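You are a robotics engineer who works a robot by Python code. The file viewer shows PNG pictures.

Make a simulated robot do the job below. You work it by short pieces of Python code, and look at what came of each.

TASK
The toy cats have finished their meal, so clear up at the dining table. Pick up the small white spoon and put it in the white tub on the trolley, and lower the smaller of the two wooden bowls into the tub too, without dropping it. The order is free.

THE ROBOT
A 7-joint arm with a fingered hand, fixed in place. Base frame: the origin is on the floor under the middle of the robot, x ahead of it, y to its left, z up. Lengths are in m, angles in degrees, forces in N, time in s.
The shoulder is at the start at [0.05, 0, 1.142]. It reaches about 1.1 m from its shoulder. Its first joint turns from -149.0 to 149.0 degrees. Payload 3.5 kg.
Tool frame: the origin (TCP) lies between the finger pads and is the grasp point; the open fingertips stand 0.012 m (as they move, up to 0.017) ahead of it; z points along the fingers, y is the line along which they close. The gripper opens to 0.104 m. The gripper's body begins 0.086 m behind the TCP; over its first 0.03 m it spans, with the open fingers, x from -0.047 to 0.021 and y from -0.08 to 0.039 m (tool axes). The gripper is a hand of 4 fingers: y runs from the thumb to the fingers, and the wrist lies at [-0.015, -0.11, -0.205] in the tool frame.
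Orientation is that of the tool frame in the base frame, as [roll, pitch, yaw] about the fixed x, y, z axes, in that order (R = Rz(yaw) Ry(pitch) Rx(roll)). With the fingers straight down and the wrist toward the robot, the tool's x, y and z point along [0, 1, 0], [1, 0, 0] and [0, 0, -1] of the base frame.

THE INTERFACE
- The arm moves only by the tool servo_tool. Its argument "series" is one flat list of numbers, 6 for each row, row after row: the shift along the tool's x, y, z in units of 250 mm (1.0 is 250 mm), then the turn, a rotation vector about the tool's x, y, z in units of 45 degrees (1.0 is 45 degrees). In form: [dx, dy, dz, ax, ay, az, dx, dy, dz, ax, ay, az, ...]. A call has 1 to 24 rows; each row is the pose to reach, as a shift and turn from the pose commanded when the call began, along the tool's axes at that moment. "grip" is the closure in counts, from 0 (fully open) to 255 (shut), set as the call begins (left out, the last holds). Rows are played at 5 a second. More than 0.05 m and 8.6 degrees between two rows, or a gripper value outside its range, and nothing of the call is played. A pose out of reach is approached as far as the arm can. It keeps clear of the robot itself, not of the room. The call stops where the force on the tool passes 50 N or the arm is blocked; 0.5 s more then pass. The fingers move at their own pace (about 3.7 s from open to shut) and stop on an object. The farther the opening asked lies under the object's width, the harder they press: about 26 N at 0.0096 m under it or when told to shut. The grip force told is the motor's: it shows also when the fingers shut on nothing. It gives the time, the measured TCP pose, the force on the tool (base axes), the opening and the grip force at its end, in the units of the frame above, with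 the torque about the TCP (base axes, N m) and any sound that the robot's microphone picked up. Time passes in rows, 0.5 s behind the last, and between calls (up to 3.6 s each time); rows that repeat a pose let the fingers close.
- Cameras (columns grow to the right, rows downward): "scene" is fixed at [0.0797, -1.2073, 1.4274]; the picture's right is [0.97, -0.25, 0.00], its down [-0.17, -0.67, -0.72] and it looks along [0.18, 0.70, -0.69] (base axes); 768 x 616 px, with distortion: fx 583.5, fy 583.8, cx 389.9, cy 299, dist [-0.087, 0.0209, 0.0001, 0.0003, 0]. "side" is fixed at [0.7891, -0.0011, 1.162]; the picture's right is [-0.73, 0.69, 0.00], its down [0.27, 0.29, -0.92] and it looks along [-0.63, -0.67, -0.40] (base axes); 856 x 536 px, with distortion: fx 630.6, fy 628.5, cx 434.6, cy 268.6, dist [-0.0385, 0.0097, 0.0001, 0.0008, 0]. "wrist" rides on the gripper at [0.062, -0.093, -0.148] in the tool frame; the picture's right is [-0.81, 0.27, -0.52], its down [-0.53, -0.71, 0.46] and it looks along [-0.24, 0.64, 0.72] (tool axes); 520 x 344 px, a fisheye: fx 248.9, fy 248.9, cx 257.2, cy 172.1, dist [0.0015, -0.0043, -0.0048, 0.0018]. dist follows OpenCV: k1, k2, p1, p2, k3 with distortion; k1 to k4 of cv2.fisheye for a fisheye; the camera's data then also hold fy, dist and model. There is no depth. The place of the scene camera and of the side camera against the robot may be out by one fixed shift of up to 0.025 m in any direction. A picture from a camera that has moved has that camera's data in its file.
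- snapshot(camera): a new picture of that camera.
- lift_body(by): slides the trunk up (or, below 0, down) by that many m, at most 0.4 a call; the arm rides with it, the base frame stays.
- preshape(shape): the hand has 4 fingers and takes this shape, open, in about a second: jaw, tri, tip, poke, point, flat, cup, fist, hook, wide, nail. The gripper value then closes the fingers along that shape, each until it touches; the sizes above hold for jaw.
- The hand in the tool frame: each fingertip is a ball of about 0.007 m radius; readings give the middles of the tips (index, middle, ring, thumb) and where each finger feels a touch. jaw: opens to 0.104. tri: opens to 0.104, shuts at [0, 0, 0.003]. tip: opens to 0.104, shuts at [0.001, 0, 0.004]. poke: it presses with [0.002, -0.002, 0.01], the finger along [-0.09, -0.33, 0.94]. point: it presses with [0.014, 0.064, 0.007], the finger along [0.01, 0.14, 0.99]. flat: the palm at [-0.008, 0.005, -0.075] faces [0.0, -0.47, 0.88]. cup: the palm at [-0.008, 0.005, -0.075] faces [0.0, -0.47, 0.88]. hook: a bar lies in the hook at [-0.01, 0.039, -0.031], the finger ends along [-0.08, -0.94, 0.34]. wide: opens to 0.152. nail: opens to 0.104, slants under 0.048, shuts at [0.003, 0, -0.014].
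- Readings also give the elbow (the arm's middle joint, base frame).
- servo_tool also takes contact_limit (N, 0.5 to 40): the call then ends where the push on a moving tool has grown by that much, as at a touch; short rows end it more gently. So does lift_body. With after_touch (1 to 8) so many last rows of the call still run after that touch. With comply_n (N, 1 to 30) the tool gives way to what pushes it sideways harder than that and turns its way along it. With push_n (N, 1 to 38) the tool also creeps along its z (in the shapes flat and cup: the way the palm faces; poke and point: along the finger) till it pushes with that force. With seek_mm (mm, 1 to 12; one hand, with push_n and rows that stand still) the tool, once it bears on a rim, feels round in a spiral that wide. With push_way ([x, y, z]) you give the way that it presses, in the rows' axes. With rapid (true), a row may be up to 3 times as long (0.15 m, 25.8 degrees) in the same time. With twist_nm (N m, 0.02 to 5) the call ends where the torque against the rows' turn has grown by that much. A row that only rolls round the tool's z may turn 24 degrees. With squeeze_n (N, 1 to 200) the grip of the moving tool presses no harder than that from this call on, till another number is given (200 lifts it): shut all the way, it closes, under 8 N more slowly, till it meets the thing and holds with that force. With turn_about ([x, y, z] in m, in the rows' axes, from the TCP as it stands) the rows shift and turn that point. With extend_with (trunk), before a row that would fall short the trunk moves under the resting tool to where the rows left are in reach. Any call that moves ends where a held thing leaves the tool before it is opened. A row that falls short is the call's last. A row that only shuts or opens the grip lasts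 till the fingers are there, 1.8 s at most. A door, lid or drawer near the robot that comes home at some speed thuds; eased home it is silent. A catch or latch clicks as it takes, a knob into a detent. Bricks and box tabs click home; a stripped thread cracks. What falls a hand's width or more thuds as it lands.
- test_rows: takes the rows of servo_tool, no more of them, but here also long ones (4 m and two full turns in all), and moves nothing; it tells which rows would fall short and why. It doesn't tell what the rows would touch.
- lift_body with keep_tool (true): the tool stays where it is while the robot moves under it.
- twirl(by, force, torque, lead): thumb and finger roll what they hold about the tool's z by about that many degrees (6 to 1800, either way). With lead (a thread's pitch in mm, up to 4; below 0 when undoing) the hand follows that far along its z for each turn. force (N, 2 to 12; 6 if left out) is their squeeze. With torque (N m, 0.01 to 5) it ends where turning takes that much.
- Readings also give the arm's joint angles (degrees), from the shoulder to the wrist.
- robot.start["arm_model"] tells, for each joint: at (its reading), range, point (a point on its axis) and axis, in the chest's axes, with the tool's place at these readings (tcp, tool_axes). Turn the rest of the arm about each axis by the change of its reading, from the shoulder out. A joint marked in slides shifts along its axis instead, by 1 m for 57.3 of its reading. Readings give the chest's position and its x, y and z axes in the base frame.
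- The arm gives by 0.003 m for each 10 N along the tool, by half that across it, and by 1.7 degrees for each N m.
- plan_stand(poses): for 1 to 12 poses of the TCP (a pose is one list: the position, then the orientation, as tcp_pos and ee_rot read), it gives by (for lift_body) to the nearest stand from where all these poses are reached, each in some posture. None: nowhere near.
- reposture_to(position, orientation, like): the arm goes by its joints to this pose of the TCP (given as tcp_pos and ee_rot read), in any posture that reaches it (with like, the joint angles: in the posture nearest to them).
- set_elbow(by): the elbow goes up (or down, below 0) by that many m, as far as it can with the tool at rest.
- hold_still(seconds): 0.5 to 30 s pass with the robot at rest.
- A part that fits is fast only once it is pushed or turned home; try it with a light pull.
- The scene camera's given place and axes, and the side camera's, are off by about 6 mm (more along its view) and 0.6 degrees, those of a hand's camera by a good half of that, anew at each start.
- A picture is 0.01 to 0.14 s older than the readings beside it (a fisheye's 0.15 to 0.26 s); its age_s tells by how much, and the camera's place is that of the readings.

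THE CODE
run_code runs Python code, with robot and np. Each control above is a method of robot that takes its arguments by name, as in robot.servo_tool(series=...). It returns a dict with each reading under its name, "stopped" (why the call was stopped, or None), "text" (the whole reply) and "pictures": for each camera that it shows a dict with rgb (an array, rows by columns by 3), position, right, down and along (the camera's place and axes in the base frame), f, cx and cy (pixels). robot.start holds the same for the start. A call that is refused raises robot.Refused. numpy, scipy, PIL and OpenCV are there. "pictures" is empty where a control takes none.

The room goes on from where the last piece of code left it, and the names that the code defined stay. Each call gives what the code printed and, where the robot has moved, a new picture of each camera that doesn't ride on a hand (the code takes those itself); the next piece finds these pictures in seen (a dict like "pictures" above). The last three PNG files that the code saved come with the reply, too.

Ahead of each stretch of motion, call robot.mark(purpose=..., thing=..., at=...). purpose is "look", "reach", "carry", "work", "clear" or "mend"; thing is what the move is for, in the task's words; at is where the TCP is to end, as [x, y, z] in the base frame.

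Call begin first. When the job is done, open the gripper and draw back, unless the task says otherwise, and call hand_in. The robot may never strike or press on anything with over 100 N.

Request:
begin()

```text
The code runs in /workdir/runs/start0.
time: 0.0
tcp_pos: [0.1127, -0.6069, 1.0054]
ee_rot: [179.9, 0.1, 90.0]
contact_force: [0.1, -0.1, 0.7]
ft_torque: [0.0, -0.02, 0.02]
finger_gap: 0.1039
gripper_force: 0.2
shape: jaw
fingertips: [[0.0055, 0.0582, 0.0031], [-0.0109, 0.0591, 0.0044], [-0.0283, 0.0591, -0.0004], [-0.0003, -0.059, 0.0014]]
joint angles: [94.3, 96.3, 6.5, 6.5, 37.3, -97.6, -89.6]
elbow: [0.0083, -0.5213, 1.1997]
trunk travel left (down, up): [-0.627, 0.083]
chest position: [-0.0011, -0.0002, 1.1417]
chest axes: [[1.0, 0.0, 0.0011], [0.0, 1.0, 0.0005], [-0.0011, -0.0005, 1.0]]
at 0 s; pictures: scene, side
```

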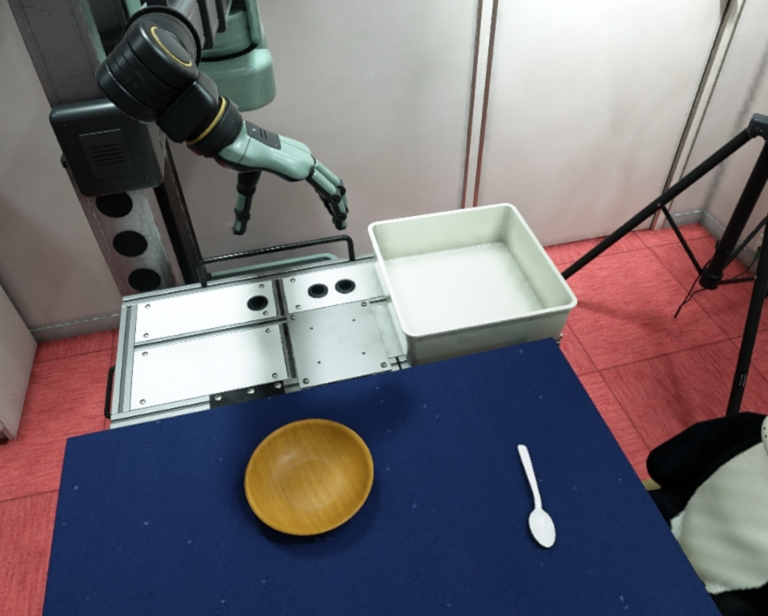

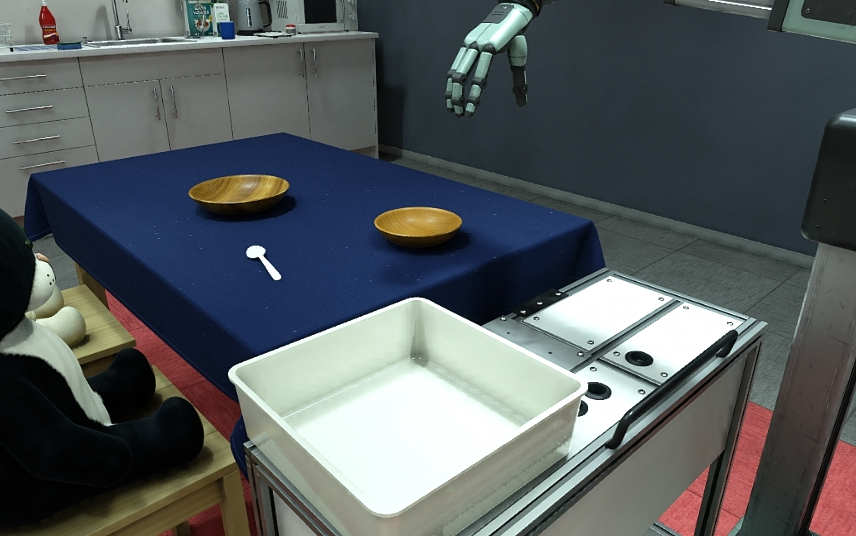

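```python
import cv2, json
from PIL import Image
print(robot.start.keys())
for k,v in robot.start.items():
    if k not in ('pictures','text'): print(k, v)
P=robot.start['pictures']
for c in P:
    print(c, {k:v for k,v in P[c].items() if k!='rgb'})
w=robot.snapshot(camera='wrist')
print(w['text'])
W0=w['pictures']['wrist']
print({k:v for k,v in W0.items() if k!='rgb'})
Image.fromarray(W0['rgb']).resize((1040,688),Image.LANCZOS).save('w0.png')
Image.fromarray(P['scene']['rgb']).resize((1536,1232),Image.LANCZOS).save('sc.png')
Image.fromarray(P['side']['rgb']).resize((1712,1072),Image.LANCZOS).save('sd.png')
```

```text
dict_keys(['stopped', 'text', 'time', 'tcp_pos', 'ee_rot', 'contact_force', 'ft_torque', 'finger_gap', 'gripper_force', 'shape', 'fingertips', 'joint angles', 'elbow', 'trunk travel left (down, up)', 'chest position', 'chest axes', 'pictures', 'arm_model'])
stopped None
time 0.0
tcp_pos [0.1127, -0.6069, 1.0054]
ee_rot [179.9, 0.1, 90.0]
contact_force [0.1, -0.1, 0.7]
ft_torque [0.0, -0.02, 0.02]
finger_gap 0.1039
gripper_force 0.2
shape jaw
fingertips [[0.0055, 0.0582, 0.0031], [-0.0109, 0.0591, 0.0044], [-0.0283, 0.0591, -0.0004], [-0.0003, -0.059, 0.0014]]
joint angles [94.3, 96.3, 6.5, 6.5, 37.3, -97.6, -89.6]
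elbow [0.0083, -0.5213, 1.1997]
trunk travel left (down, up) [-0.627, 0.083]
chest position [-0.0011, -0.0002, 1.1417]
chest axes [[1.0, 0.0, 0.0011], [0.0, 1.0, 0.0005], [-0.0011, -0.0005, 1.0]]
arm_model {'at': [94.32, 96.3, 6.55, 6.49, 37.3, -97.59, -89.62], 'range': [[-147.0, 147.0], [38.0, 138.0], [0.0, 14.0], [0.0, 14.0], [-164.0, 164.0], [-115.0, 115.0], [-172.0, 172.0]], 'point': [[0.0511, 0.0005, -0.1294], [0.0513, 0.0006, 0.0006], [0.0218, -0.3901, 0.0441], [0.0118, -0.5222, 0.0588], [0.0118, -0.5222, 0.0588], [0.0043, -0.6213, 0.0699], [0.0434, -0.6214, 0.0179]], 'axis': [[-0.0011, -0.0005, -1.0], [-0.9972, 0.0754, 0.0011], [-0.0748, -0.9911, 0.1104], [-0.0748, -0.9911, 0.1104], [-0.0748, -0.9911, 0.1104], [-0.7989, -0.0067, -0.6014], [0.6014, -0.0011, -0.799]], 'slides': [False, False, True, True, False, False, False], 'tcp': [0.1147, -0.6066, -0.1354], 'tool_axes': [[0.0006, 1.0, -0.0009], [1.0, -0.0006, -0.0005], [-0.0005, -0.0009, -1.0]]}
scene {'position': array([ 0.0797, -1.2073,  1.4274]), 'right': array([ 0.9691, -0.2467,  0.    ]), 'down': array([-0.1702, -0.6687, -0.7238]), 'along': array([ 0.1786,  0.7014, -0.6901]), 'f': 583.5, 'cx': 389.9, 'cy': 299.0, 'fy': 583.8, 'dist': array([-0.087 ,  0.0209,  0.0001,  0.0003,  0.    ]), 'model': 'radial', 'age_s': 0.097}
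wrist {'position': array([ 0.0176, -0.545 ,  1.1512]), 'right': array([ 0.2744, -0.8095,  0.5191]), 'down': array([-0.7124, -0.5337, -0.4557]), 'along': array([ 0.6459, -0.2448, -0.7231]), 'f': 248.9, 'cx': 257.2, 'cy': 172.1, 'fy': 248.9, 'dist': array([ 0.0015, -0.0043, -0.0048,  0.0018]), 'model': 'fisheye', 'age_s': 0.214}
side {'position': array([ 7.891e-01, -1.100e-03,  1.162e+00]), 'right': array([-0.7269,  0.6867,  0.    ]), 'down': array([ 0.2744,  0.2904, -0.9167]), 'along': array([-0.6296, -0.6664, -0.3995]), 'f': 630.6, 'cx': 434.6, 'cy': 268.6, 'fy': 628.5, 'dist': array([-0.0385,  0.0097,  0.0001,  0.0008,  0.    ]), 'model': 'radial', 'age_s': 0.059}
taken
{'position': array([ 0.0176, -0.545 ,  1.1512]), 'right': array([ 0.2744, -0.8095,  0.5191]), 'down': array([-0.7124, -0.5337, -0.4557]), 'along': array([ 0.6459, -0.2448, -0.7231]), 'f': 248.9, 'cx': 257.2, 'cy': 172.1, 'fy': 248.9, 'dist': array([ 0.0015, -0.0043, -0.0048,  0.0018]), 'model': 'fisheye', 'age_s': 0.214}
at 0 s; pictures: w0.png, sc.png, sd.png
```

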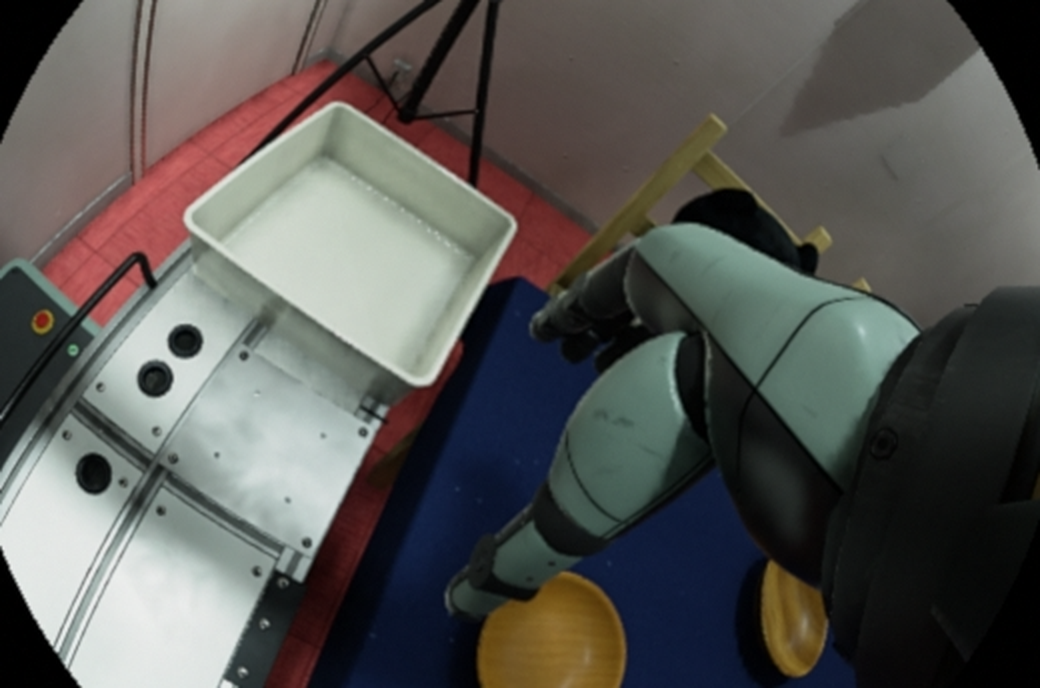

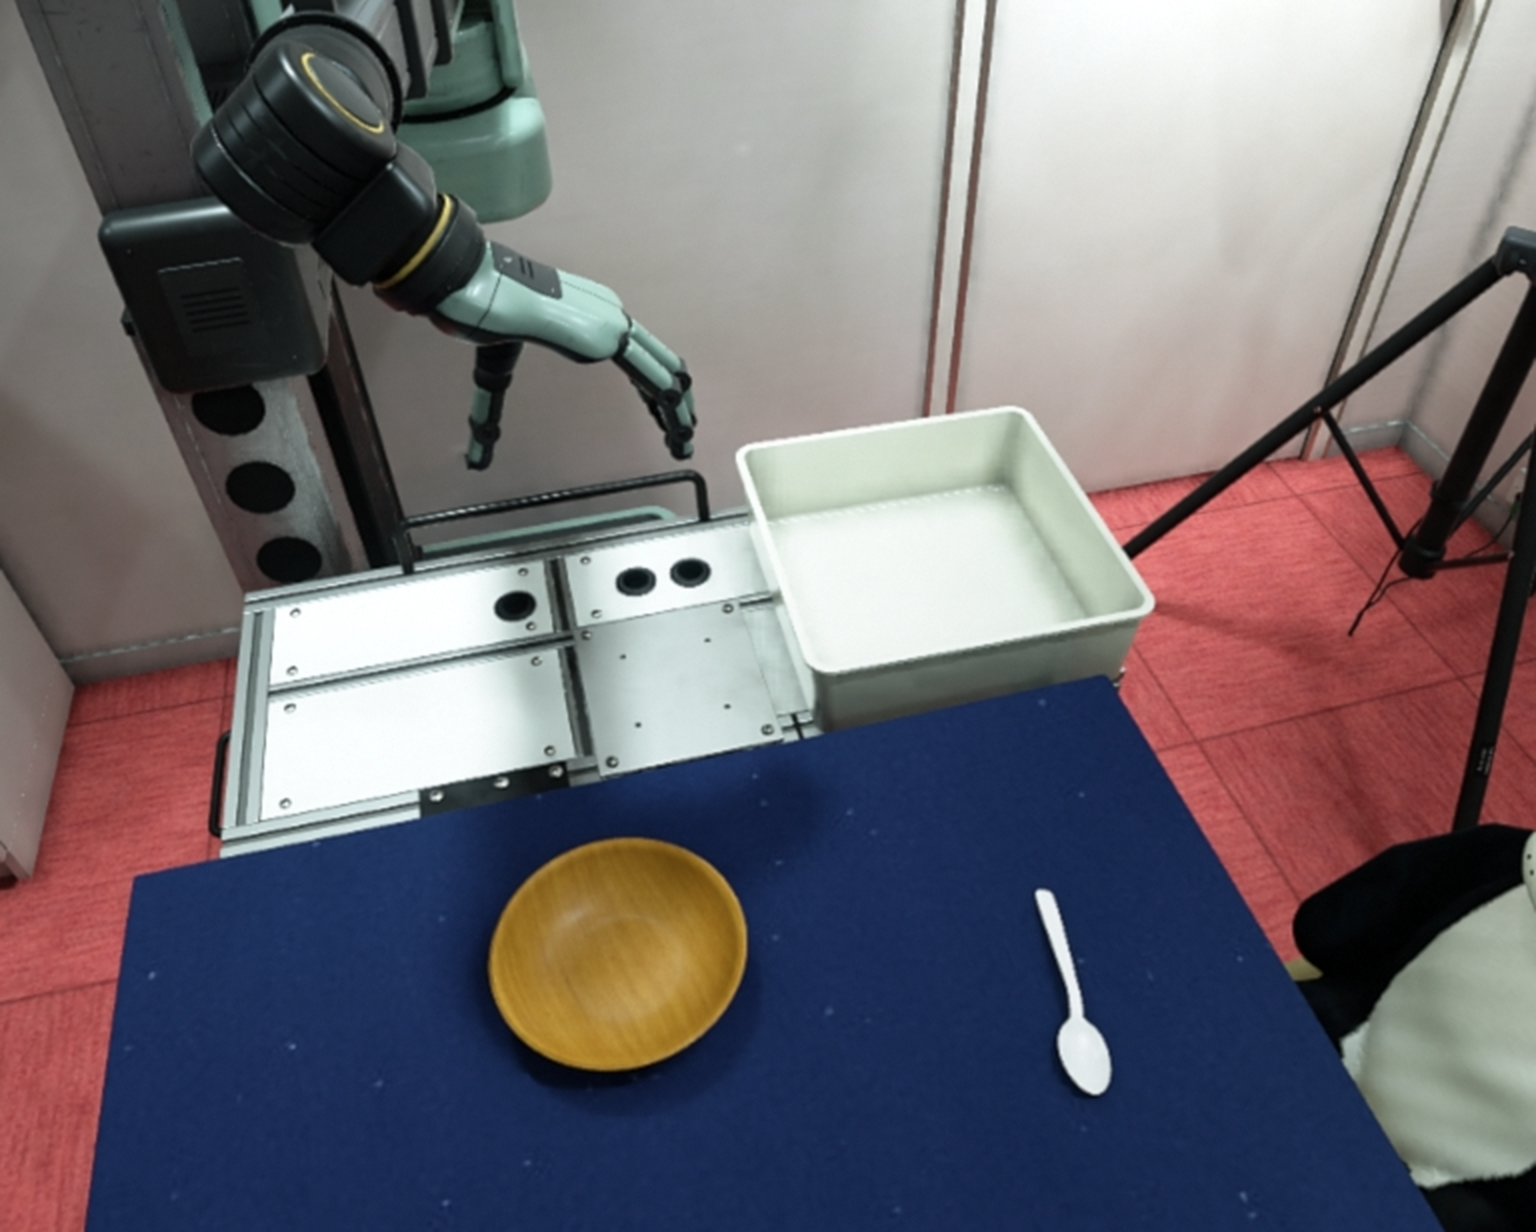

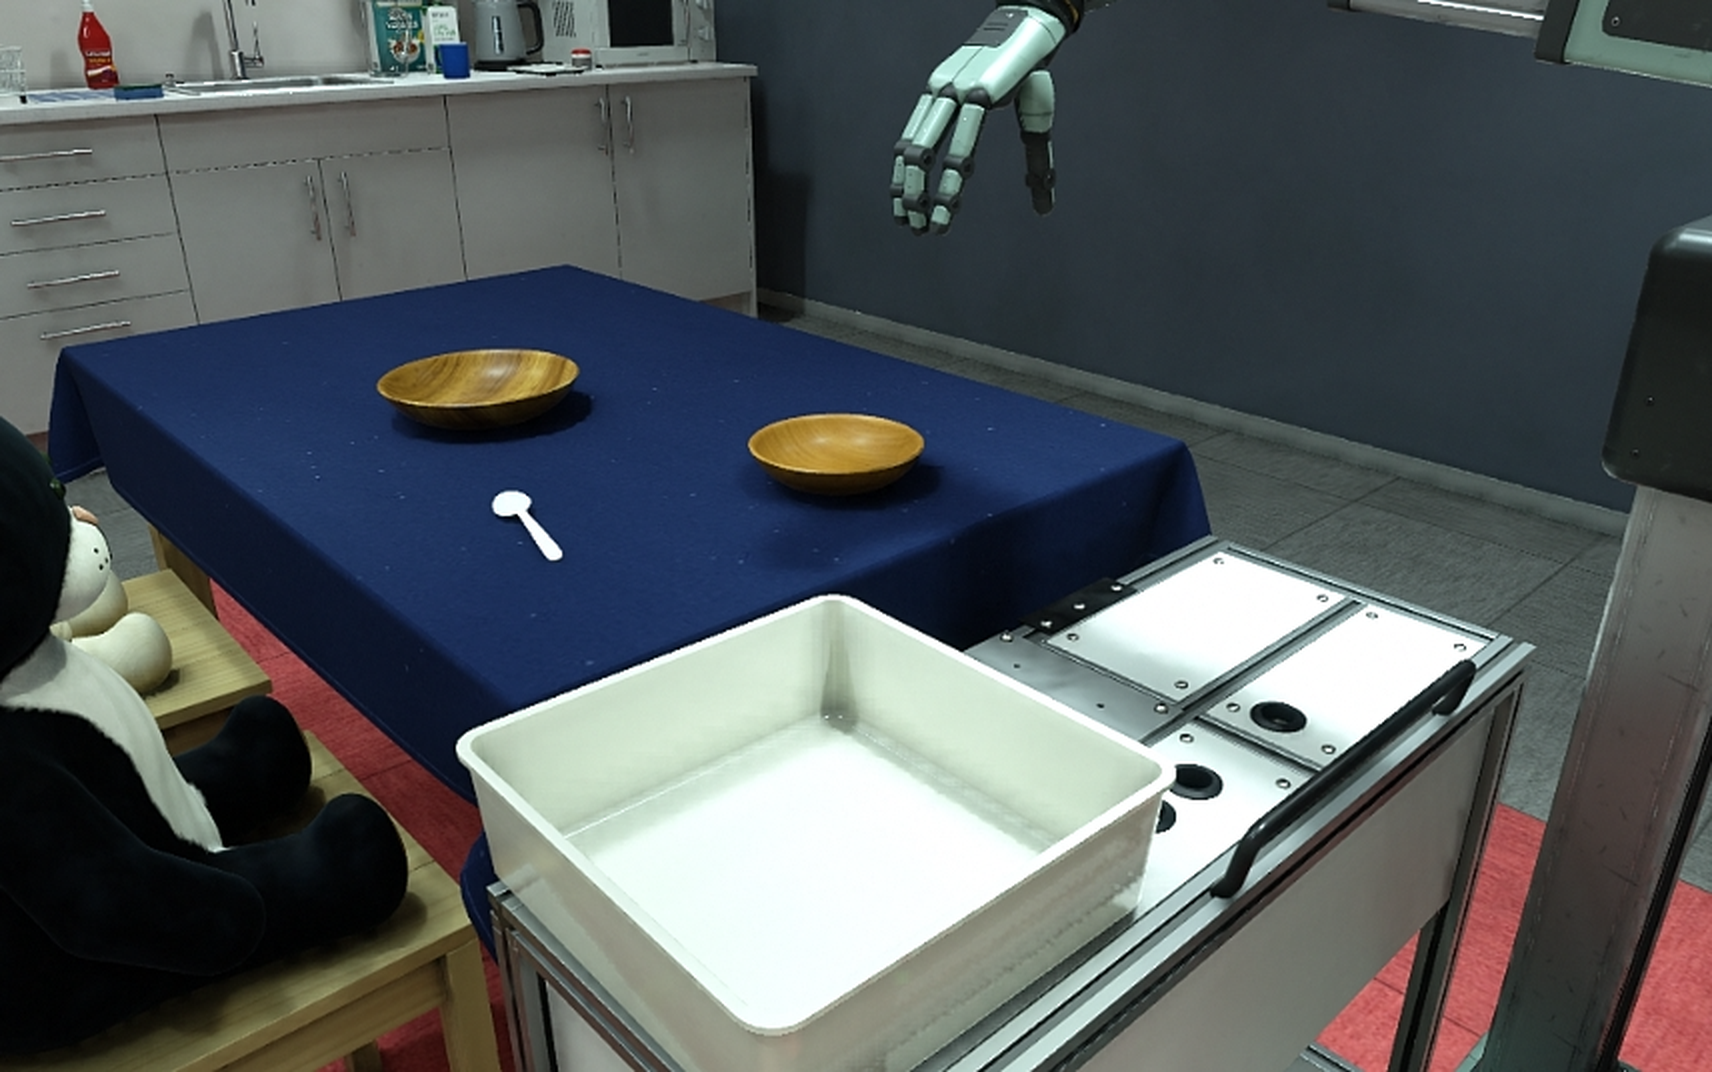

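```python
from scipy.spatial.transform import Rotation as Rot
from scipy.optimize import least_squares
SC0=P['scene']; SD0=P['side']
def Kof(c): return np.array([[c['f'],0,c['cx']],[0,c['fy'],c['cy']],[0,0,1.]])
def Rof(c):
    M=np.array([c['right'],c['down'],c['along']]); u,s,vt=np.linalg.svd(M); return u@vt
def ray(c,uv):
    p=np.array(uv,float).reshape(-1,1,2)
    if c['model']=='fisheye': n=cv2.fisheye.undistortPoints(p,Kof(c),np.array(c['dist']))
    else: n=cv2.undistortPointsIter(p,Kof(c),np.array(c['dist']),None,None,(3,100,1e-10))
    n=n.reshape(-1,2); d=np.c_[n,np.ones(len(n))]@Rof(c)
    d/=np.linalg.norm(d,axis=1)[:,None]
    return d[0] if np.ndim(uv)==1 else d
def proj(c,X):
    Xc=(np.atleast_2d(X)-c['position'])@Rof(c).T
    if c['model']=='fisheye':
        r=np.hypot(Xc[:,0],Xc[:,1]); th=np.arctan2(r,Xc[:,2]); k=c['dist']
        td=th*(1+k[0]*th**2+k[1]*th**4+k[2]*th**6+k[3]*th**8)
        o=np.c_[c['f']*td*Xc[:,0]/r+c['cx'],c['fy']*td*Xc[:,1]/r+c['cy']]
    else:
        o=cv2.projectPoints(Xc.reshape(-1,1,3),np.zeros(3),np.zeros(3),Kof(c),np.array(c['dist']))[0].reshape(-1,2)
    return o[0] if np.ndim(X)==1 else o
def tri(obs):
    A=np.zeros((3,3));b=np.zeros(3)
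    for c,uv in obs:
        d=ray(c,uv);M=np.eye(3)-np.outer(d,d);A+=M;b+=M@c['position']
    X=np.linalg.solve(A,b)
    return X,[np.round(proj(c,X)-uv,1) for c,uv in obs]
def onz(c,uv,z):
    d=ray(c,uv); t=(z-c['position'][2])/d[...,2]
    return c['position']+d*np.asarray(t)[...,None]
def crop(c,x0,y0,x1,y1,s,name,pts=None,step=10,gain=1.0):
    im=c['rgb'][y0:y1,x0:x1]
    im=np.clip(im.astype(float)*gain,0,255).astype(np.uint8)
    im=cv2.resize(im,None,fx=s,fy=s,interpolation=cv2.INTER_CUBIC).copy()
    for x in range((x0//step+1)*step,x1,step):
        X=int((x-x0+.5)*s); cv2.line(im,(X,0),(X,8),(255,255,0),1); cv2.putText(im,str(x),(X-12,20),0,0.35,(255,0,0),1)
    for y in range((y0//step+1)*step,y1,step):
        Y=int((y-y0+.5)*s); cv2.line(im,(0,Y),(8,Y),(255,255,0),1); cv2.putText(im,str(y),(10,Y+4),0,0.35,(255,0,0),1)
    if pts is not None:
        for p in np.atleast_2d(pts):
            if np.all(np.isfinite(p)) and np.all(np.abs(p)<1e4): cv2.circle(im,(int((p[0]-x0+.5)*s),int((p[1]-y0+.5)*s)),2,(255,0,255),-1)
    Image.fromarray(im).save(name)
    return im
h=lambda x,y:np.array([x/2-.25,y/2-.25])
F={ # scene, side, wrist (2x pixel coords)
 'hole1':((515,605),(1278,716),(93,472)),
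 'hole2':((636,581),(1193,781),(155,378)),
 'sA':((523,572),(1328,749),(67,435)),
 'sB':((531,626),(1233,707),(123,482)),
 'sC':((536,661),(1181,684),(161,510)),
 'sD':((549,750),(1073,637),(257,571)),
 'sE':((585,561),(1283,783),(100,387)),
 'sF':((596,613),(1186,737),(157,431)),
 'sG':((586,635),(1161,708),(173,458)),
 'sH':((612,762),(1006,637),(307,542)),
 'sI':((295,612),(1460,647),None),
 'sJ':((292,670),(1372,615),None),
 'sK':((290,708),(1323,597),None),
 'sL':((285,803),(1218,561),None),
 'sM':((556,771),(1046,624),(283,582)),
 'sN':((502,781),(1078,607),(264,623)),
 'sO':((436,795),(1116,588),(243,671)),
 'tcorner':((134,877),(1184,441),None),
 'spoon_end':((1043,890),(557,559),None),
 'spoon_c':((1085,1055),(511,503),None),
}
for k,v in F.items():
    o=[(c,h(*p)) for c,p in zip((SC0,SD0,W0),v) if p]
    X,e=tri(o); print(k,X.round(4),e, tri(o[:2])[0].round(4))
def pose(r): return np.array(r['tcp_pos']),Rot.from_euler('xyz',r['ee_rot'],degrees=True).as_matrix()
p0,R0=pose(robot.start)
tips=p0+np.array(robot.start['fingertips'])@R0.T
crop(SC0,210,150,370,250,7,'a.png',proj(SC0,tips))
crop(SD0,430,40,550,130,8,'b.png',proj(SD0,tips))
crop(W0,200,110,350,330,5,'c.png',proj(W0,tips))
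```

```text
hole1 [ 0.0333 -0.3764  0.6698] [array([ 0.3, -2.9]), array([-5.5,  2.3]), array([-2.5,  2.4])] [ 0.028  -0.3758  0.6682]
hole2 [ 0.1481 -0.3737  0.6703] [array([-0.4, -2.2]), array([-6. ,  1.5]), array([-2.5,  1.3])] [ 0.1445 -0.3722  0.6685]
sA [ 0.0448 -0.3306  0.6681] [array([ 0.4, -2.5]), array([-6.1,  2.3]), array([-2.9,  1.9])] [ 0.0397 -0.3292  0.6666]
sB [ 0.0446 -0.407   0.6689] [array([-0.1, -3.1]), array([-5.4,  2.3]), array([-2.2,  2.3])] [ 0.0397 -0.4067  0.6672]
sC [ 0.0444 -0.4527  0.6692] [array([-0.2, -3.4]), array([-5.2,  2.3]), array([-1.9,  2.6])] [ 0.0396 -0.4529  0.6675]
sD [ 0.0442 -0.5576  0.6693] [array([-0.6, -3.9]), array([-4.8,  2.2]), array([-1.3,  3. ])] [ 0.0394 -0.5587  0.6678]
sE [ 0.105  -0.3307  0.6688] [array([ 0. , -2.4]), array([-5.9,  1.9]), array([-2.5,  1.5])] [ 0.1007 -0.3294  0.6671]
sF [ 0.1053 -0.4078  0.6704] [array([-0.1, -2.5]), array([-5.6,  1.6]), array([-2.5,  1.8])] [ 0.1011 -0.4066  0.6685]
sG [ 0.0923 -0.438   0.6752] [array([-0.3, -3. ]), array([-5.1,  1.8]), array([-2. ,  2.2])] [ 0.088  -0.4379  0.6733]
sH [ 0.0927 -0.5876  0.6755] [array([-1.2, -4.1]), array([-4.5,  2.3]), array([-0.7,  2.8])] [ 0.0885 -0.5896  0.6742]
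sI [-0.1789 -0.3291  0.6658] [array([-2.4, -2.5]), array([-3.3,  2.5])] [-0.1789 -0.3291  0.6658]
sJ [-0.1787 -0.4065  0.6662] [array([-3. , -2.9]), array([-3.6,  2.7])] [-0.1787 -0.4065  0.6662]
sK [-0.1789 -0.453   0.6664] [array([-3.4, -3.2]), array([-3.8,  2.8])] [-0.1789 -0.453   0.6664]
sL [-0.1782 -0.5595  0.6667] [array([-3.7, -3.2]), array([-3.5,  2.5])] [-0.1782 -0.5595  0.6667]
sM [ 0.0472 -0.5835  0.6725] [array([-0.8, -4.1]), array([-4.6,  2.3]), array([-1. ,  2.9])] [ 0.0426 -0.5851  0.6712]
sN [ 0.0035 -0.5837  0.6728] [array([-0.5, -4. ]), array([-4.2,  2.5]), array([-0.9,  3.1])] [-0.0012 -0.5853  0.6718]
sO [-0.0492 -0.584   0.6722] [array([ 0. , -4.5]), array([-4.7,  2.9]), array([-1.1,  3.8])] [-0.0551 -0.5857  0.6713]
tcorner [-0.2592 -0.6607  0.7395] [array([-5.1, -4.5]), array([-3.8,  2.9])] [-0.2592 -0.6607  0.7395]
spoon_end [ 0.3514 -0.8337  0.7486] [array([-4.4, -0.8]), array([-3.8,  0.1])] [ 0.3514 -0.8337  0.7486]
spoon_c [ 0.327  -0.9511  0.7559] [array([-5.2, -0.9]), array([-3.7, -0.1])] [ 0.327  -0.9511  0.7559]
at 0 s; pictures: a.png, b.png, c.png
```

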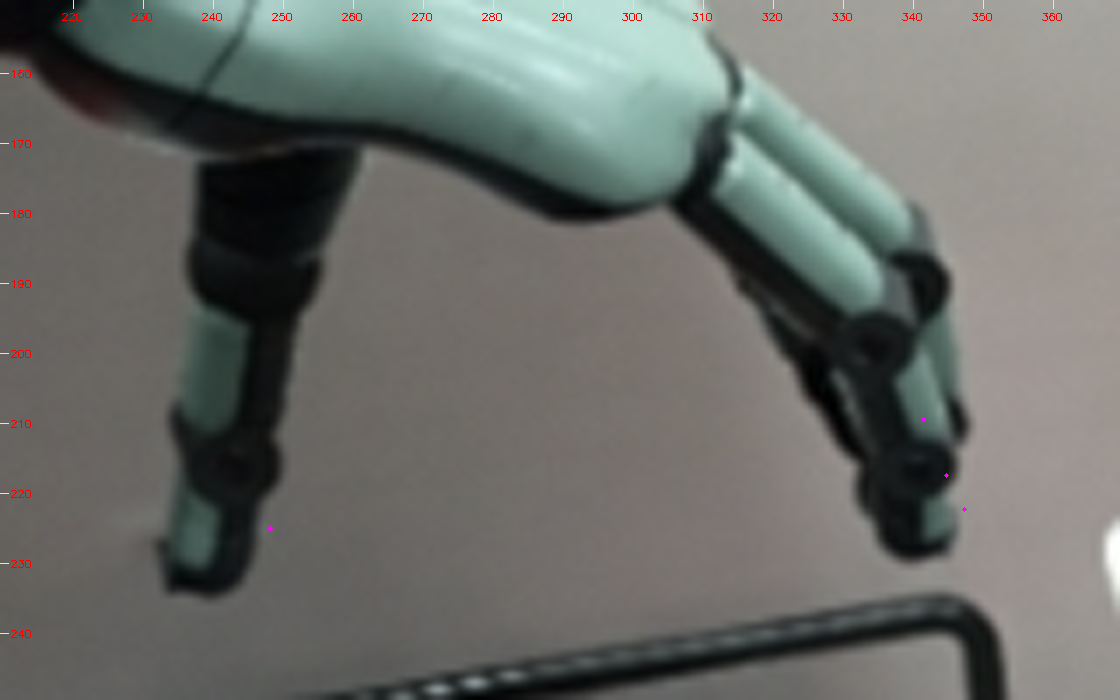

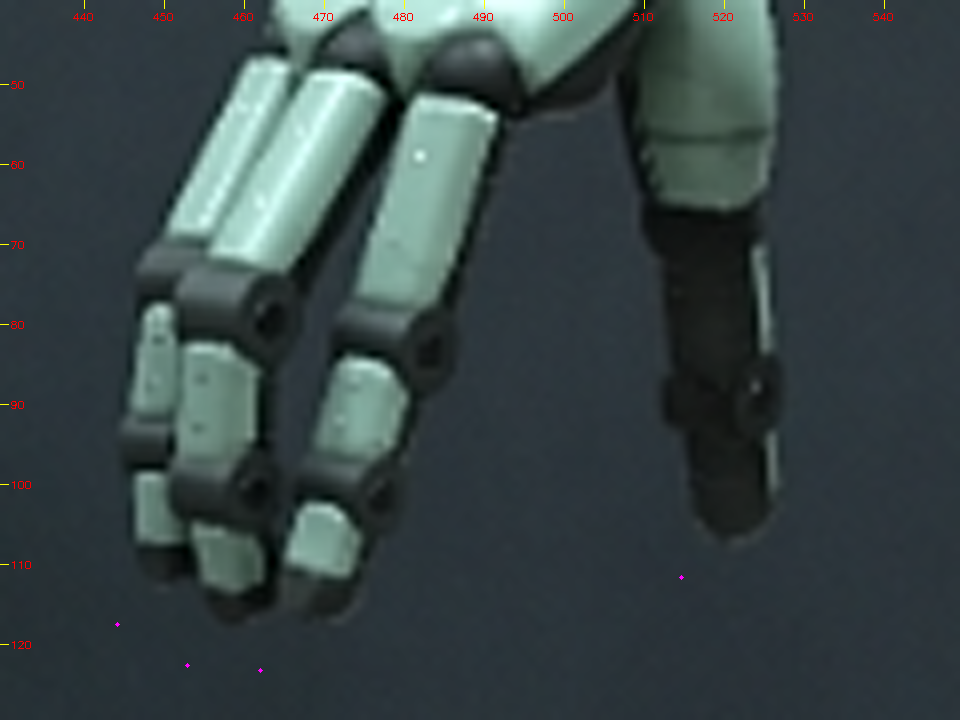

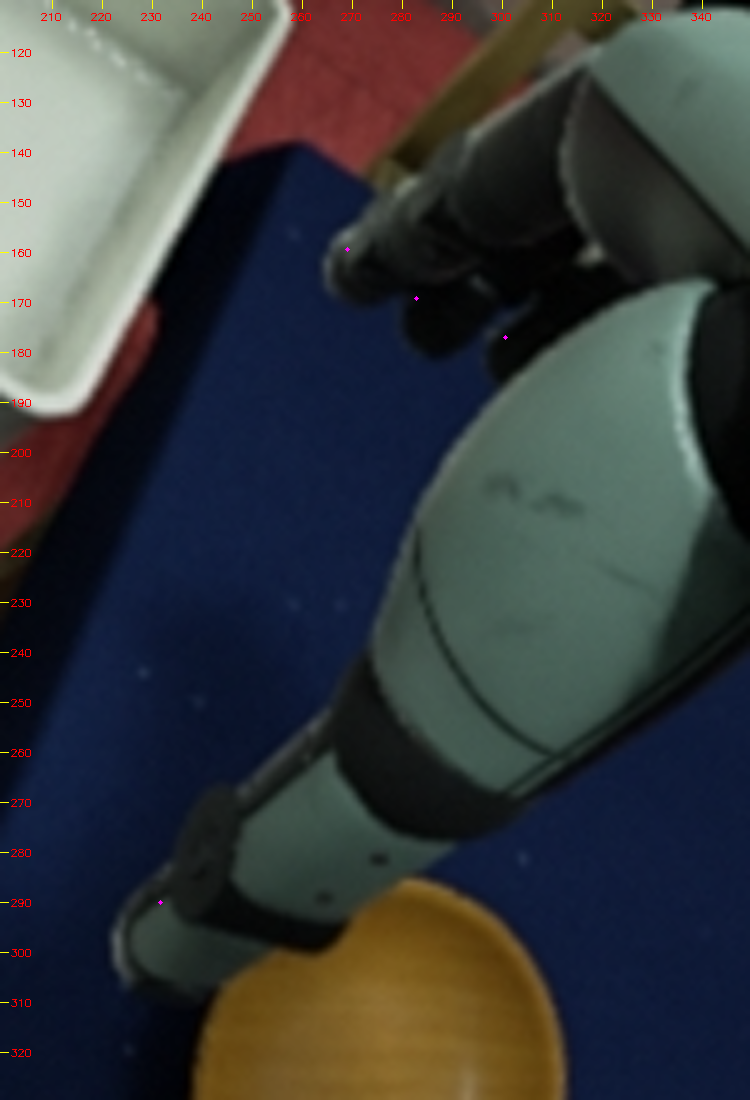

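```python
def adj(c,x):
    d=dict(c); Rm=Rof(c)@Rot.from_rotvec(x[3:6]).as_matrix().T
    d['position']=c['position']+x[:3]; d['right'],d['down'],d['along']=Rm; return d
def adjw(c,x):  # correction in camera axes
    Rm=Rof(c); return adj(c,np.r_[Rm.T@x[:3],Rm.T@x[3:6]])
known=[('scene',SC0,tips[3],(239.3,228.8)),('scene',SC0,tips[2],(340.3,224.0)),
 ('side',SD0,tips[3],(521,102.2)),('side',SD0,tips[0],(469.3,111.7)),('side',SD0,tips[1],(459,112)),('side',SD0,tips[2],(450.5,107.5)),
 ('wrist',W0,tips[0],(272,163)),('wrist',W0,tips[1],(287,173.5)),('wrist',W0,tips[3],(233,298))]
tracks={k:[(n,c,h(*p)) for n,c,p in zip(('scene','side','wrist'),(SC0,SD0,W0),v) if p] for k,v in F.items()}
def cam(n,c,x=None):
    x=XC if x is None else x
    return adj(c,x[:6]) if n=='scene' else adj(c,x[6:12]) if n=='side' else adjw(c,x[12:18])
flat=['sA','sB','sC','sD','sE','sF','sI','sJ','sK','sL']
def BA():
    keys=list(tracks)
    X0=np.array([tri([(c,uv) for n,c,uv in tracks[k]])[0] for k in keys])
    sig=np.r_[[.014]*3,[np.radians(.5)]*3,[.014]*3,[np.radians(.5)]*3,[.003]*3,[np.radians(.35)]*3]
    def res(x):
        r=list(x[:18]/sig); X=x[18:].reshape(-1,3); cc={}
        def g(n,c):
            if id(c) not in cc: cc[id(c)]=cam(n,c,x)
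            return cc[id(c)]
        for n,c,Xk,uv in known: r+=list((proj(g(n,c),Xk)-uv)/0.8)
        for k,Xk in zip(keys,X):
            for n,c,uv in tracks[k]: r+=list((proj(g(n,c),Xk)-uv)/(0.4 if k[0] in 'sh' and 'spoon' not in k else 1.0))
        zz=np.array([X[keys.index(k)][2] for k in flat]); r+=list((zz-zz.mean())/0.0005)
        return np.array(r)
    s=least_squares(res,np.r_[np.zeros(18),X0.ravel()],x_scale=0.01)
    cov=np.linalg.inv(s.jac.T@s.jac)
    return s.x[:18],dict(zip(keys,s.x[18:].reshape(-1,3))),s,np.sqrt(np.diag(cov))
XC,PT,s,sd=BA()
print(XC.reshape(3,6).round(4), s.cost); print(s.fun[18:36].round(1))
for (k,v),e in zip(PT.items(),sd[18:].reshape(-1,3)): print(k,v.round(4),e.round(4))
crop(SC0,490,430,580,560,8,'a.png')
crop(SD0,230,230,300,295,14,'b.png',step=5)
crop(SD0,360,190,480,265,10,'c.png',gain=1.4)
```

```text
[[ 0.0105  0.0159 -0.008  -0.0014  0.0071 -0.0053]
 [ 0.0064  0.0007 -0.0104  0.0019 -0.0031  0.0053]
 [-0.0002 -0.0038  0.0037 -0.0001 -0.0103 -0.0003]] 15.861746633057237
[-0.4 -0.9  0.4  0.6  0.1 -0.6 -0.8  1.1  0.7  0.1  0.3 -0.6 -0.   0.5
 -1.3 -0.2  1.  -0.5]
hole1 [ 0.0418 -0.3714  0.6631] [0.0016 0.0021 0.0026]
hole2 [ 0.1568 -0.3679  0.6627] [0.0015 0.0021 0.0026]
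sA [ 0.0533 -0.3256  0.6618] [0.0016 0.0023 0.0026]
sB [ 0.0531 -0.4019  0.662 ] [0.0015 0.0019 0.0026]
sC [ 0.0531 -0.4476  0.662 ] [0.0014 0.0017 0.0026]
sD [ 0.0529 -0.5524  0.662 ] [0.0013 0.0013 0.0025]
sE [ 0.1136 -0.3254  0.6619] [0.0016 0.0023 0.0026]
sF [ 0.1139 -0.4021  0.6623] [0.0014 0.0019 0.0026]
sG [ 0.1011 -0.4326  0.6677] [0.0013 0.0017 0.0025]
sH [ 0.1016 -0.5824  0.6678] [0.0012 0.0012 0.0024]
sI [-0.1627 -0.326   0.6619] [0.0026 0.0026 0.0027]
sJ [-0.1627 -0.4023  0.662 ] [0.0024 0.0022 0.0026]
sK [-0.163  -0.4483  0.662 ] [0.0024 0.002  0.0026]
sL [-0.1625 -0.5535  0.662 ] [0.0023 0.0017 0.0026]
sM [ 0.056  -0.5783  0.6651] [0.0012 0.0013 0.0025]
sN [ 0.0124 -0.5787  0.666 ] [0.0014 0.0013 0.0025]
sO [-0.0404 -0.5791  0.6659] [0.0016 0.0013 0.0025]
tcorner [-0.2422 -0.654   0.7343] [0.003  0.0022 0.0028]
spoon_end [ 0.3634 -0.8233  0.7392] [0.0023 0.0024 0.0023]
spoon_c [ 0.3395 -0.94    0.7455] [0.0023 0.0027 0.0025]
at 0 s; pictures: a.png, b.png, c.png
```

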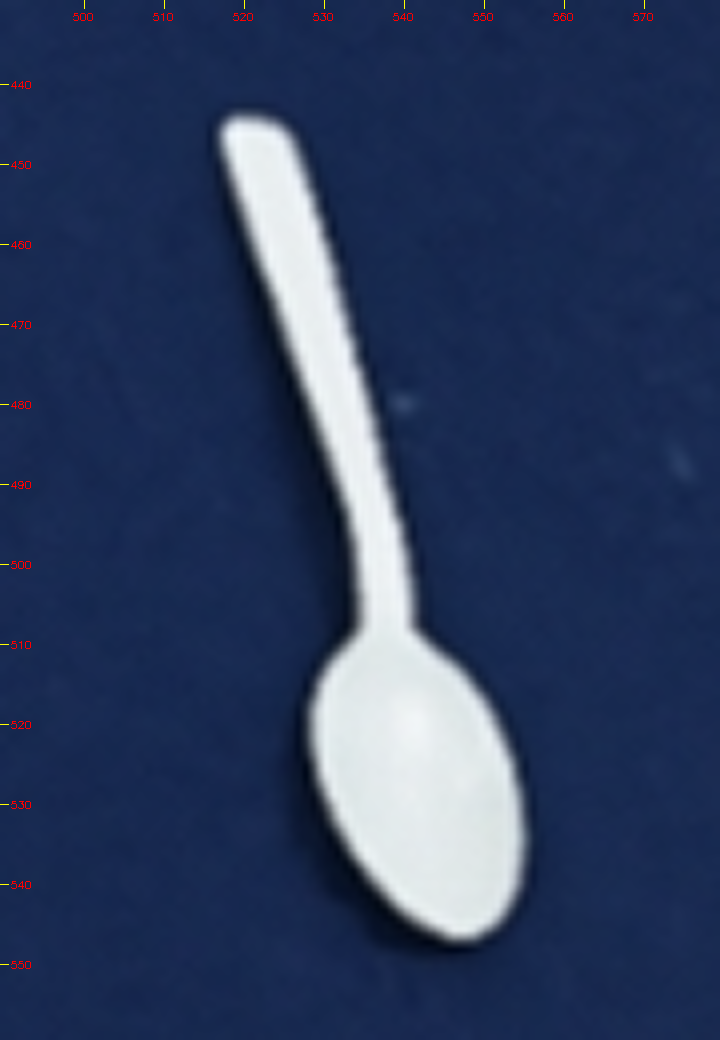

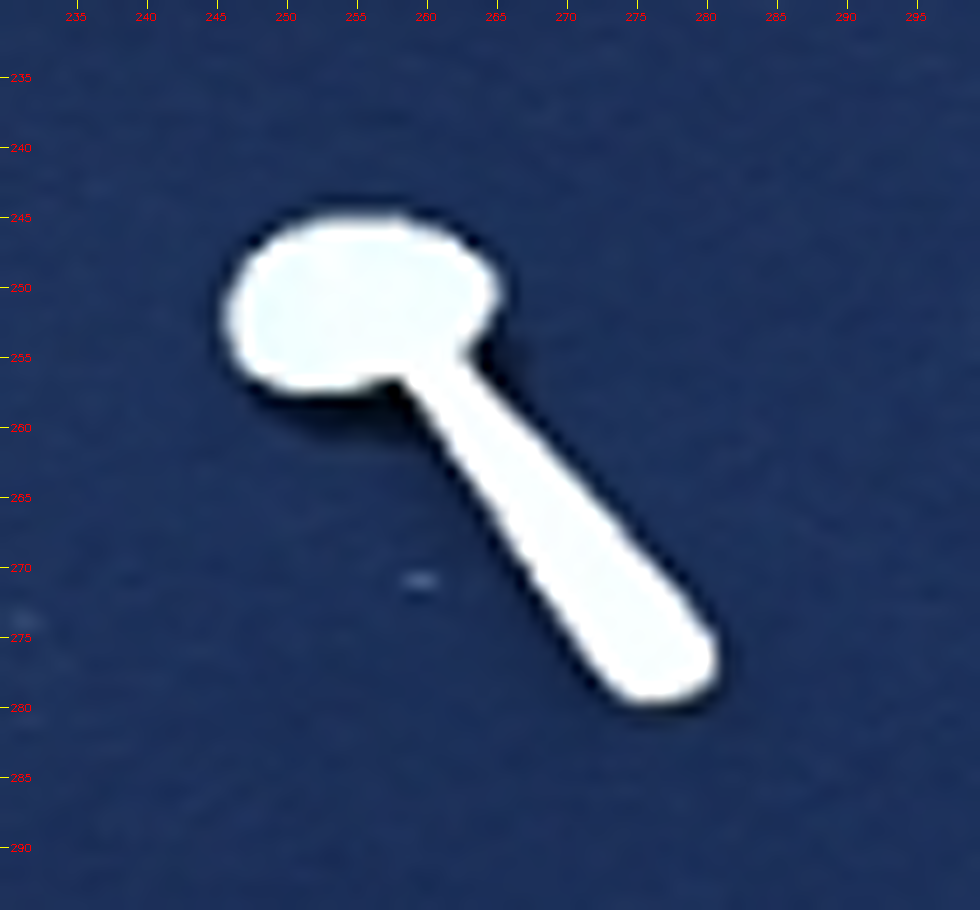

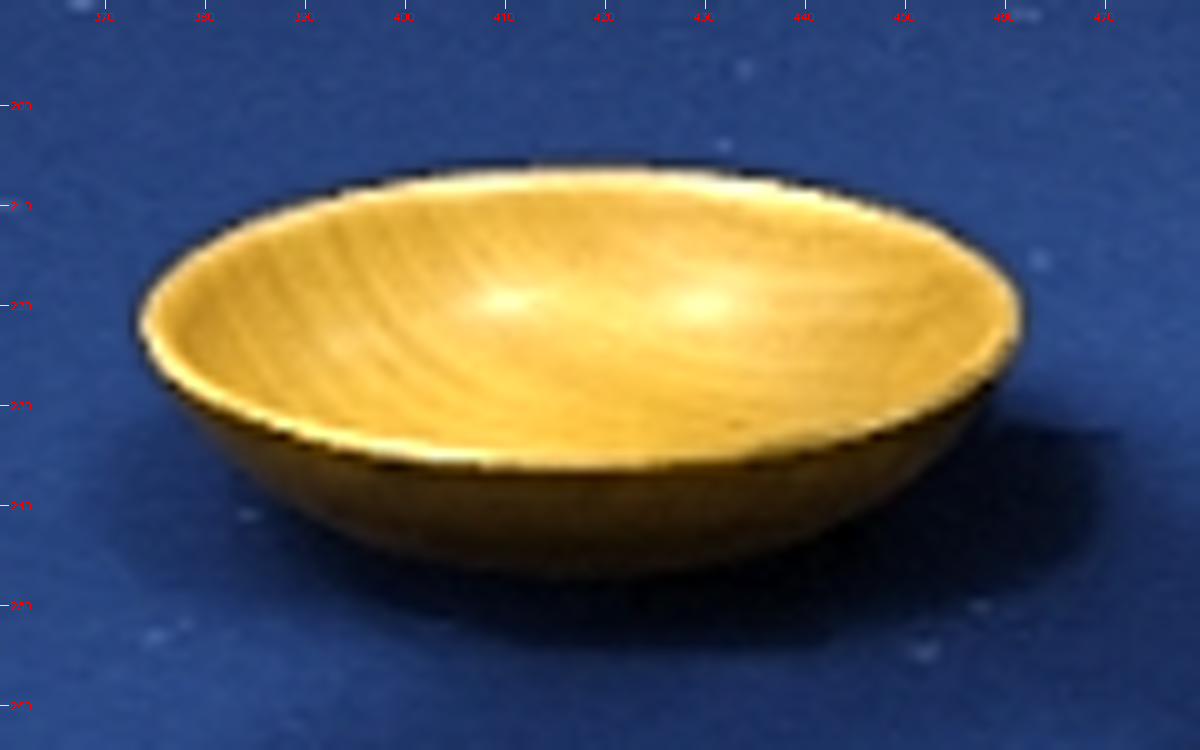

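```python
tracks['spoon_end']=[('scene',SC0,np.array([521,444.3])),('side',SD0,np.array([277.9,279.]))]
tracks['speck1']=[('scene',SC0,np.array([539.8,480.])),('side',SD0,np.array([259.5,271.]))]
tracks['speck2']=[('scene',SC0,h(1043,702)),('side',SD0,h(590,662)),('wrist',W0,np.array([258.5,156.3]))]
tracks['speck3']=[('scene',SC0,h(1081,794)),('side',SD0,h(534,609))]
tracks['speck4']=[('scene',SC0,h(1240,958)),('side',SD0,h(359,577))]
SC,SD,WW=cam('scene',SC0),cam('side',SD0),cam('wrist',W0)
for k in ['speck1','speck2','speck3','speck4','spoon_end']:
    print(k,tri([(cam(n,c),uv) for n,c,uv in tracks[k]]))
print('neck',tri([(SC,np.array([537.8,508.5])),(SD,np.array([260.3,255.6]))]))
for k,v in {'tubA':((741,450),(1172,768),(186,214)),'tubB':((1022,407),(765,1033),(337,102)),'tubC':((1152,607),(458,745),(517,222)),'tubD':((815,671),(835,594),(423,386)),
  'floorB':((1003,485),None,(326,155)),'floorD':(None,(832,718),(398,365)),'tcorner2':((1108,675),None,(520,276))}.items():
    o=[(c,h(*p)) for c,p in zip((SC,SD,WW),v) if p]
    print(k,tri(o))
# bowl rim
im=SC0['rgb'].astype(int); m=((im[...,0]-im[...,2])>25).astype(np.uint8); m[:410]=0; m[:,:230]=0; m[:,390:]=0
cn=max(cv2.findContours(m,cv2.RETR_EXTERNAL,cv2.CHAIN_APPROX_NONE)[0],key=len).reshape(-1,2).astype(float)
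rs=np.array([(140,322),(170,265),(260,210),(400,178),(600,166),(800,182),(930,222),(1000,268),(1021,315),(990,375),(900,425),(750,462),(580,470),(400,458),(260,422),(180,382)])/10+[359.5,189.5]
def f(x):
    return np.r_[np.linalg.norm(onz(SC,cn[::10],x[2])[:,:2]-x[:2],axis=1)-x[3],np.linalg.norm(onz(SD,rs,x[2])[:,:2]-x[:2],axis=1)-x[3]]
s=least_squares(f,[.08,-.76,.77,.07]);print(s.x,(s.fun*1000).round(1))
BW=s.x
rb=np.array([h(377,388),h(410,362),h(480,349),h(550,353),h(579,370),h(540,396),h(470,406),h(410,404)])
for z in (.77,.78,.79):
    q=onz(SD,rb,z)[:,:2]; s=least_squares(lambda x:np.linalg.norm(q-x[:2],axis=1)-x[2],[*q.mean(0),.09]);print(z,s.x)
crop(SC0,230,405,390,555,7,'a.png',gain=1.3)
```

```text
speck1 (array([ 0.36655588, -0.87726201,  0.73685682]), [array([-0.2, -0. ]), array([-0.2, -0. ])])
speck2 (array([ 0.43126523, -0.6662736 ,  0.73726288]), [array([-0.8, -0.1]), array([-1.,  0.]), array([-0., -0.])])
speck3 (array([ 0.42132745, -0.75692503,  0.73990868]), [array([-0.6, -0.1]), array([-0.6,  0. ])])
speck4 (array([ 0.48003384, -0.9047342 ,  0.73166637]), [array([7.1, 0. ]), array([6. , 0.8])])
spoon_end (array([ 0.36353651, -0.82303565,  0.73973701]), [array([0., 0.]), array([ 0., -0.])])
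neck (array([ 0.34356909, -0.91605588,  0.74578933]), [array([-0.9, -0.1]), array([-0.6, -0. ])])
tubA (array([ 0.27658542, -0.31289718,  0.75600427]), [array([ 0.4, -0.6]), array([-0.3,  0. ]), array([-0.3,  0.7])])
tubB (array([ 0.56064644, -0.31616874,  0.75458759]), [array([-0.8,  0.4]), array([-0.4,  0.7]), array([ 0.4, -0.5])])
tubC (array([ 0.55228115, -0.60964177,  0.75477194]), [array([0.1, 0.5]), array([-1.5, -1.7]), array([-1., -0.])])
tubD (array([ 0.26603522, -0.60377441,  0.75426095]), [array([-0.2, -0.4]), array([-0.1,  0.3]), array([0.2, 0.2])])
floorB (array([ 0.54496871, -0.33457528,  0.67451302]), [array([ 0.1, -0.1]), array([-0. ,  0.1])])
floorD (array([ 0.30715063, -0.57196594,  0.68766975]), [array([-4.9, -2.4]), array([-3.5,  0.5])])
tcorner2 (array([ 0.49556889, -0.65159775,  0.73261204]), [array([-0.4,  0.6]), array([ 0.1, -0.5])])
[ 0.08129421 -0.81067278  0.77243688  0.08019334] [ 0.1 -1.3 -0.3 -1.2 -1.4 -1.1 -2.1 -1.5 -0.9 -0.4 -1.  -1.  -0.6  0.
 -0.6 -0.2 -0.3  0.1 -0.2 -0.  -0.2 -1.2 -1.1 -0.8 -1.2 -0.2 -0.6 -1.
 -0.9  0.1  0.3 -0.4 -1.  -0.6 -1.  -1.  -0.3  3.3  3.5  2.5  3.   0.7
 -0.2 -0.3  1.3  3.2  4.7  2.6  1.8 -0.3 -0.9]
0.77 [ 0.21310324 -1.23658897  0.10798791]
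0.78 [ 0.22836632 -1.20419434  0.10515807]
0.79 [ 0.2436294  -1.17179971  0.10232824]
at 0 s; pictures: a.png
```

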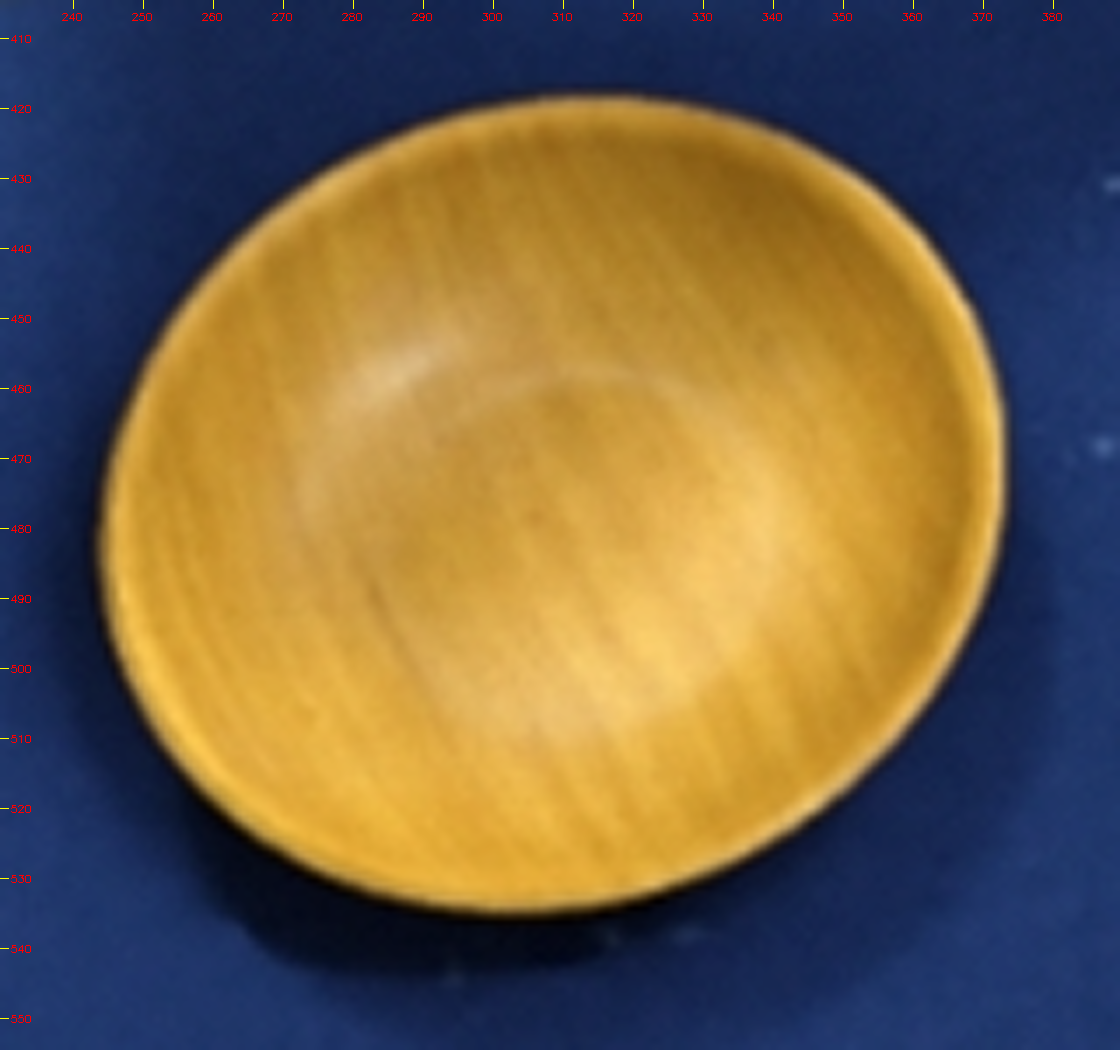

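```python
del tracks['speck4']
XC,PT,s,sd=BA(); SC,SD,WW=cam('scene',SC0),cam('side',SD0),cam('wrist',W0)
for k in ['speck1','speck2','speck3','spoon_end','spoon_c']: print(k,PT[k].round(4))
e=PT['spoon_end']; u=PT['spoon_c']-e; u[2]=0; u/=np.linalg.norm(u); nrm=np.array([-u[1],u[0],0]); print(u,nrm)
for uv in [(521,444.3),(526,460),(529.5,470),(532.7,480),(535.6,490),(537.3,500),(537.8,508.5),(541.7,527.5),(548.5,546.8)]:
    d=ray(SC,np.array(uv)); t=((e-SC['position'])@nrm)/(d@nrm); X=SC['position']+t*d; print(uv,X.round(4),round((X-e)@u,4))
# bowl outer profile from side silhouette
sil=np.array([(190,405),(230,455),(290,505),(350,538),(420,560),(500,573),(580,577),(680,570),(760,552),(830,522),(900,480),(950,440),(990,395)])/10+[359.5,189.5]
s=least_squares(f,[.08,-.76,.77,.07]);BW=s.x;print(BW)
for z in np.arange(.737,.773,.003):
    print(round(z,3),np.linalg.norm(onz(SD,sil,z)[:,:2]-BW[:2],axis=1).min().round(4))
def Rtool(az,tilt=0):
    a=np.radians(az);t=np.radians(tilt);o=np.array([np.cos(a),np.sin(a),0]);up=np.array([0,0,1.])
    y=o*np.cos(t)-up*np.sin(t); z=-up*np.cos(t)-o*np.sin(t); return np.c_[np.cross(y,z),y,z]
def eul(R): return list(Rot.from_matrix(R).as_euler('xyz',degrees=True))
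def rows_of(poses,p,R):
    out=[]
    for q,Q in poses: out+=list(R.T@(np.array(q)-p)/0.25)+list(np.degrees(Rot.from_matrix(R.T@Q).as_rotvec())/45)
    return [float(v) for v in out]
plan=[([.35,-.89,.79],Rtool(-11.6)),([.35,-.89,.73],Rtool(-11.6)),([.4,-.7,.83],Rtool(-5)),([.485,-.5,.8],Rtool(0)),([.485,-.5,.67],Rtool(0)),([.485,-.5,.82],Rtool(0)),
 ([.19,-.8,.81],Rtool(10,45)),([.15,-.8,.76],Rtool(10,45)),([.15,-.8,.85],Rtool(10,45)),([.43,-.44,.85],Rtool(50,45)),([.43,-.44,.69],Rtool(50,45))]
print(robot.test_rows(series=rows_of(plan,p0,R0))['text'])
print(robot.plan_stand(poses=[list(q)+eul(Q) for q,Q in plan])['text'])
```

```text
speck1 [ 0.3666 -0.8767  0.7366]
speck2 [ 0.4311 -0.6661  0.7369]
speck3 [ 0.4213 -0.7566  0.7397]
spoon_end [ 0.3635 -0.8226  0.7395]
spoon_c [ 0.3395 -0.9392  0.7452]
[-0.20122338 -0.97954538  0.        ] [ 0.97954538 -0.20122338  0.        ]
(521, 444.3) [ 0.3637 -0.8215  0.7379] -0.0011
(526, 460) [ 0.3582 -0.8484  0.7438] 0.0264
(529.5, 470) [ 0.3547 -0.8656  0.7488] 0.044
(532.7, 480) [ 0.3514 -0.8815  0.7524] 0.0601
(535.6, 490) [ 0.3484 -0.8961  0.7545] 0.0751
(537.3, 500) [ 0.346  -0.9077  0.7516] 0.0869
(537.8, 508.5) [ 0.3444 -0.9155  0.7451] 0.0949
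(541.7, 527.5) [ 0.3397 -0.9384  0.7426] 0.1182
(548.5, 546.8) [ 0.3341 -0.9656  0.7519] 0.146
[ 0.081335   -0.81010441  0.77214271  0.08012306]
0.737 0.0438
0.74 0.0511
0.743 0.0555
0.746 0.0602
0.749 0.0637
0.752 0.0662
0.755 0.0687
0.758 0.0713
0.761 0.0724
0.764 0.0744
0.767 0.0772
0.77 0.0807
0.773 0.0849
would fall short: row 1, 2, 3 (row 1: joint 3, 4 at its end (1 is at the shoulder); short by 0.054 m and 1.0 degrees; another posture of the arm reaches the last pose; with extend_with the robot looks for a place from which the rows are in reach)
fingertips at the last pose, as now bent (base frame): [[0.451, -0.406, 0.647], [0.464, -0.417, 0.646], [0.479, -0.426, 0.649], [0.403, -0.473, 0.731]]
by: None
at 0 s; pictures: scene, side
```

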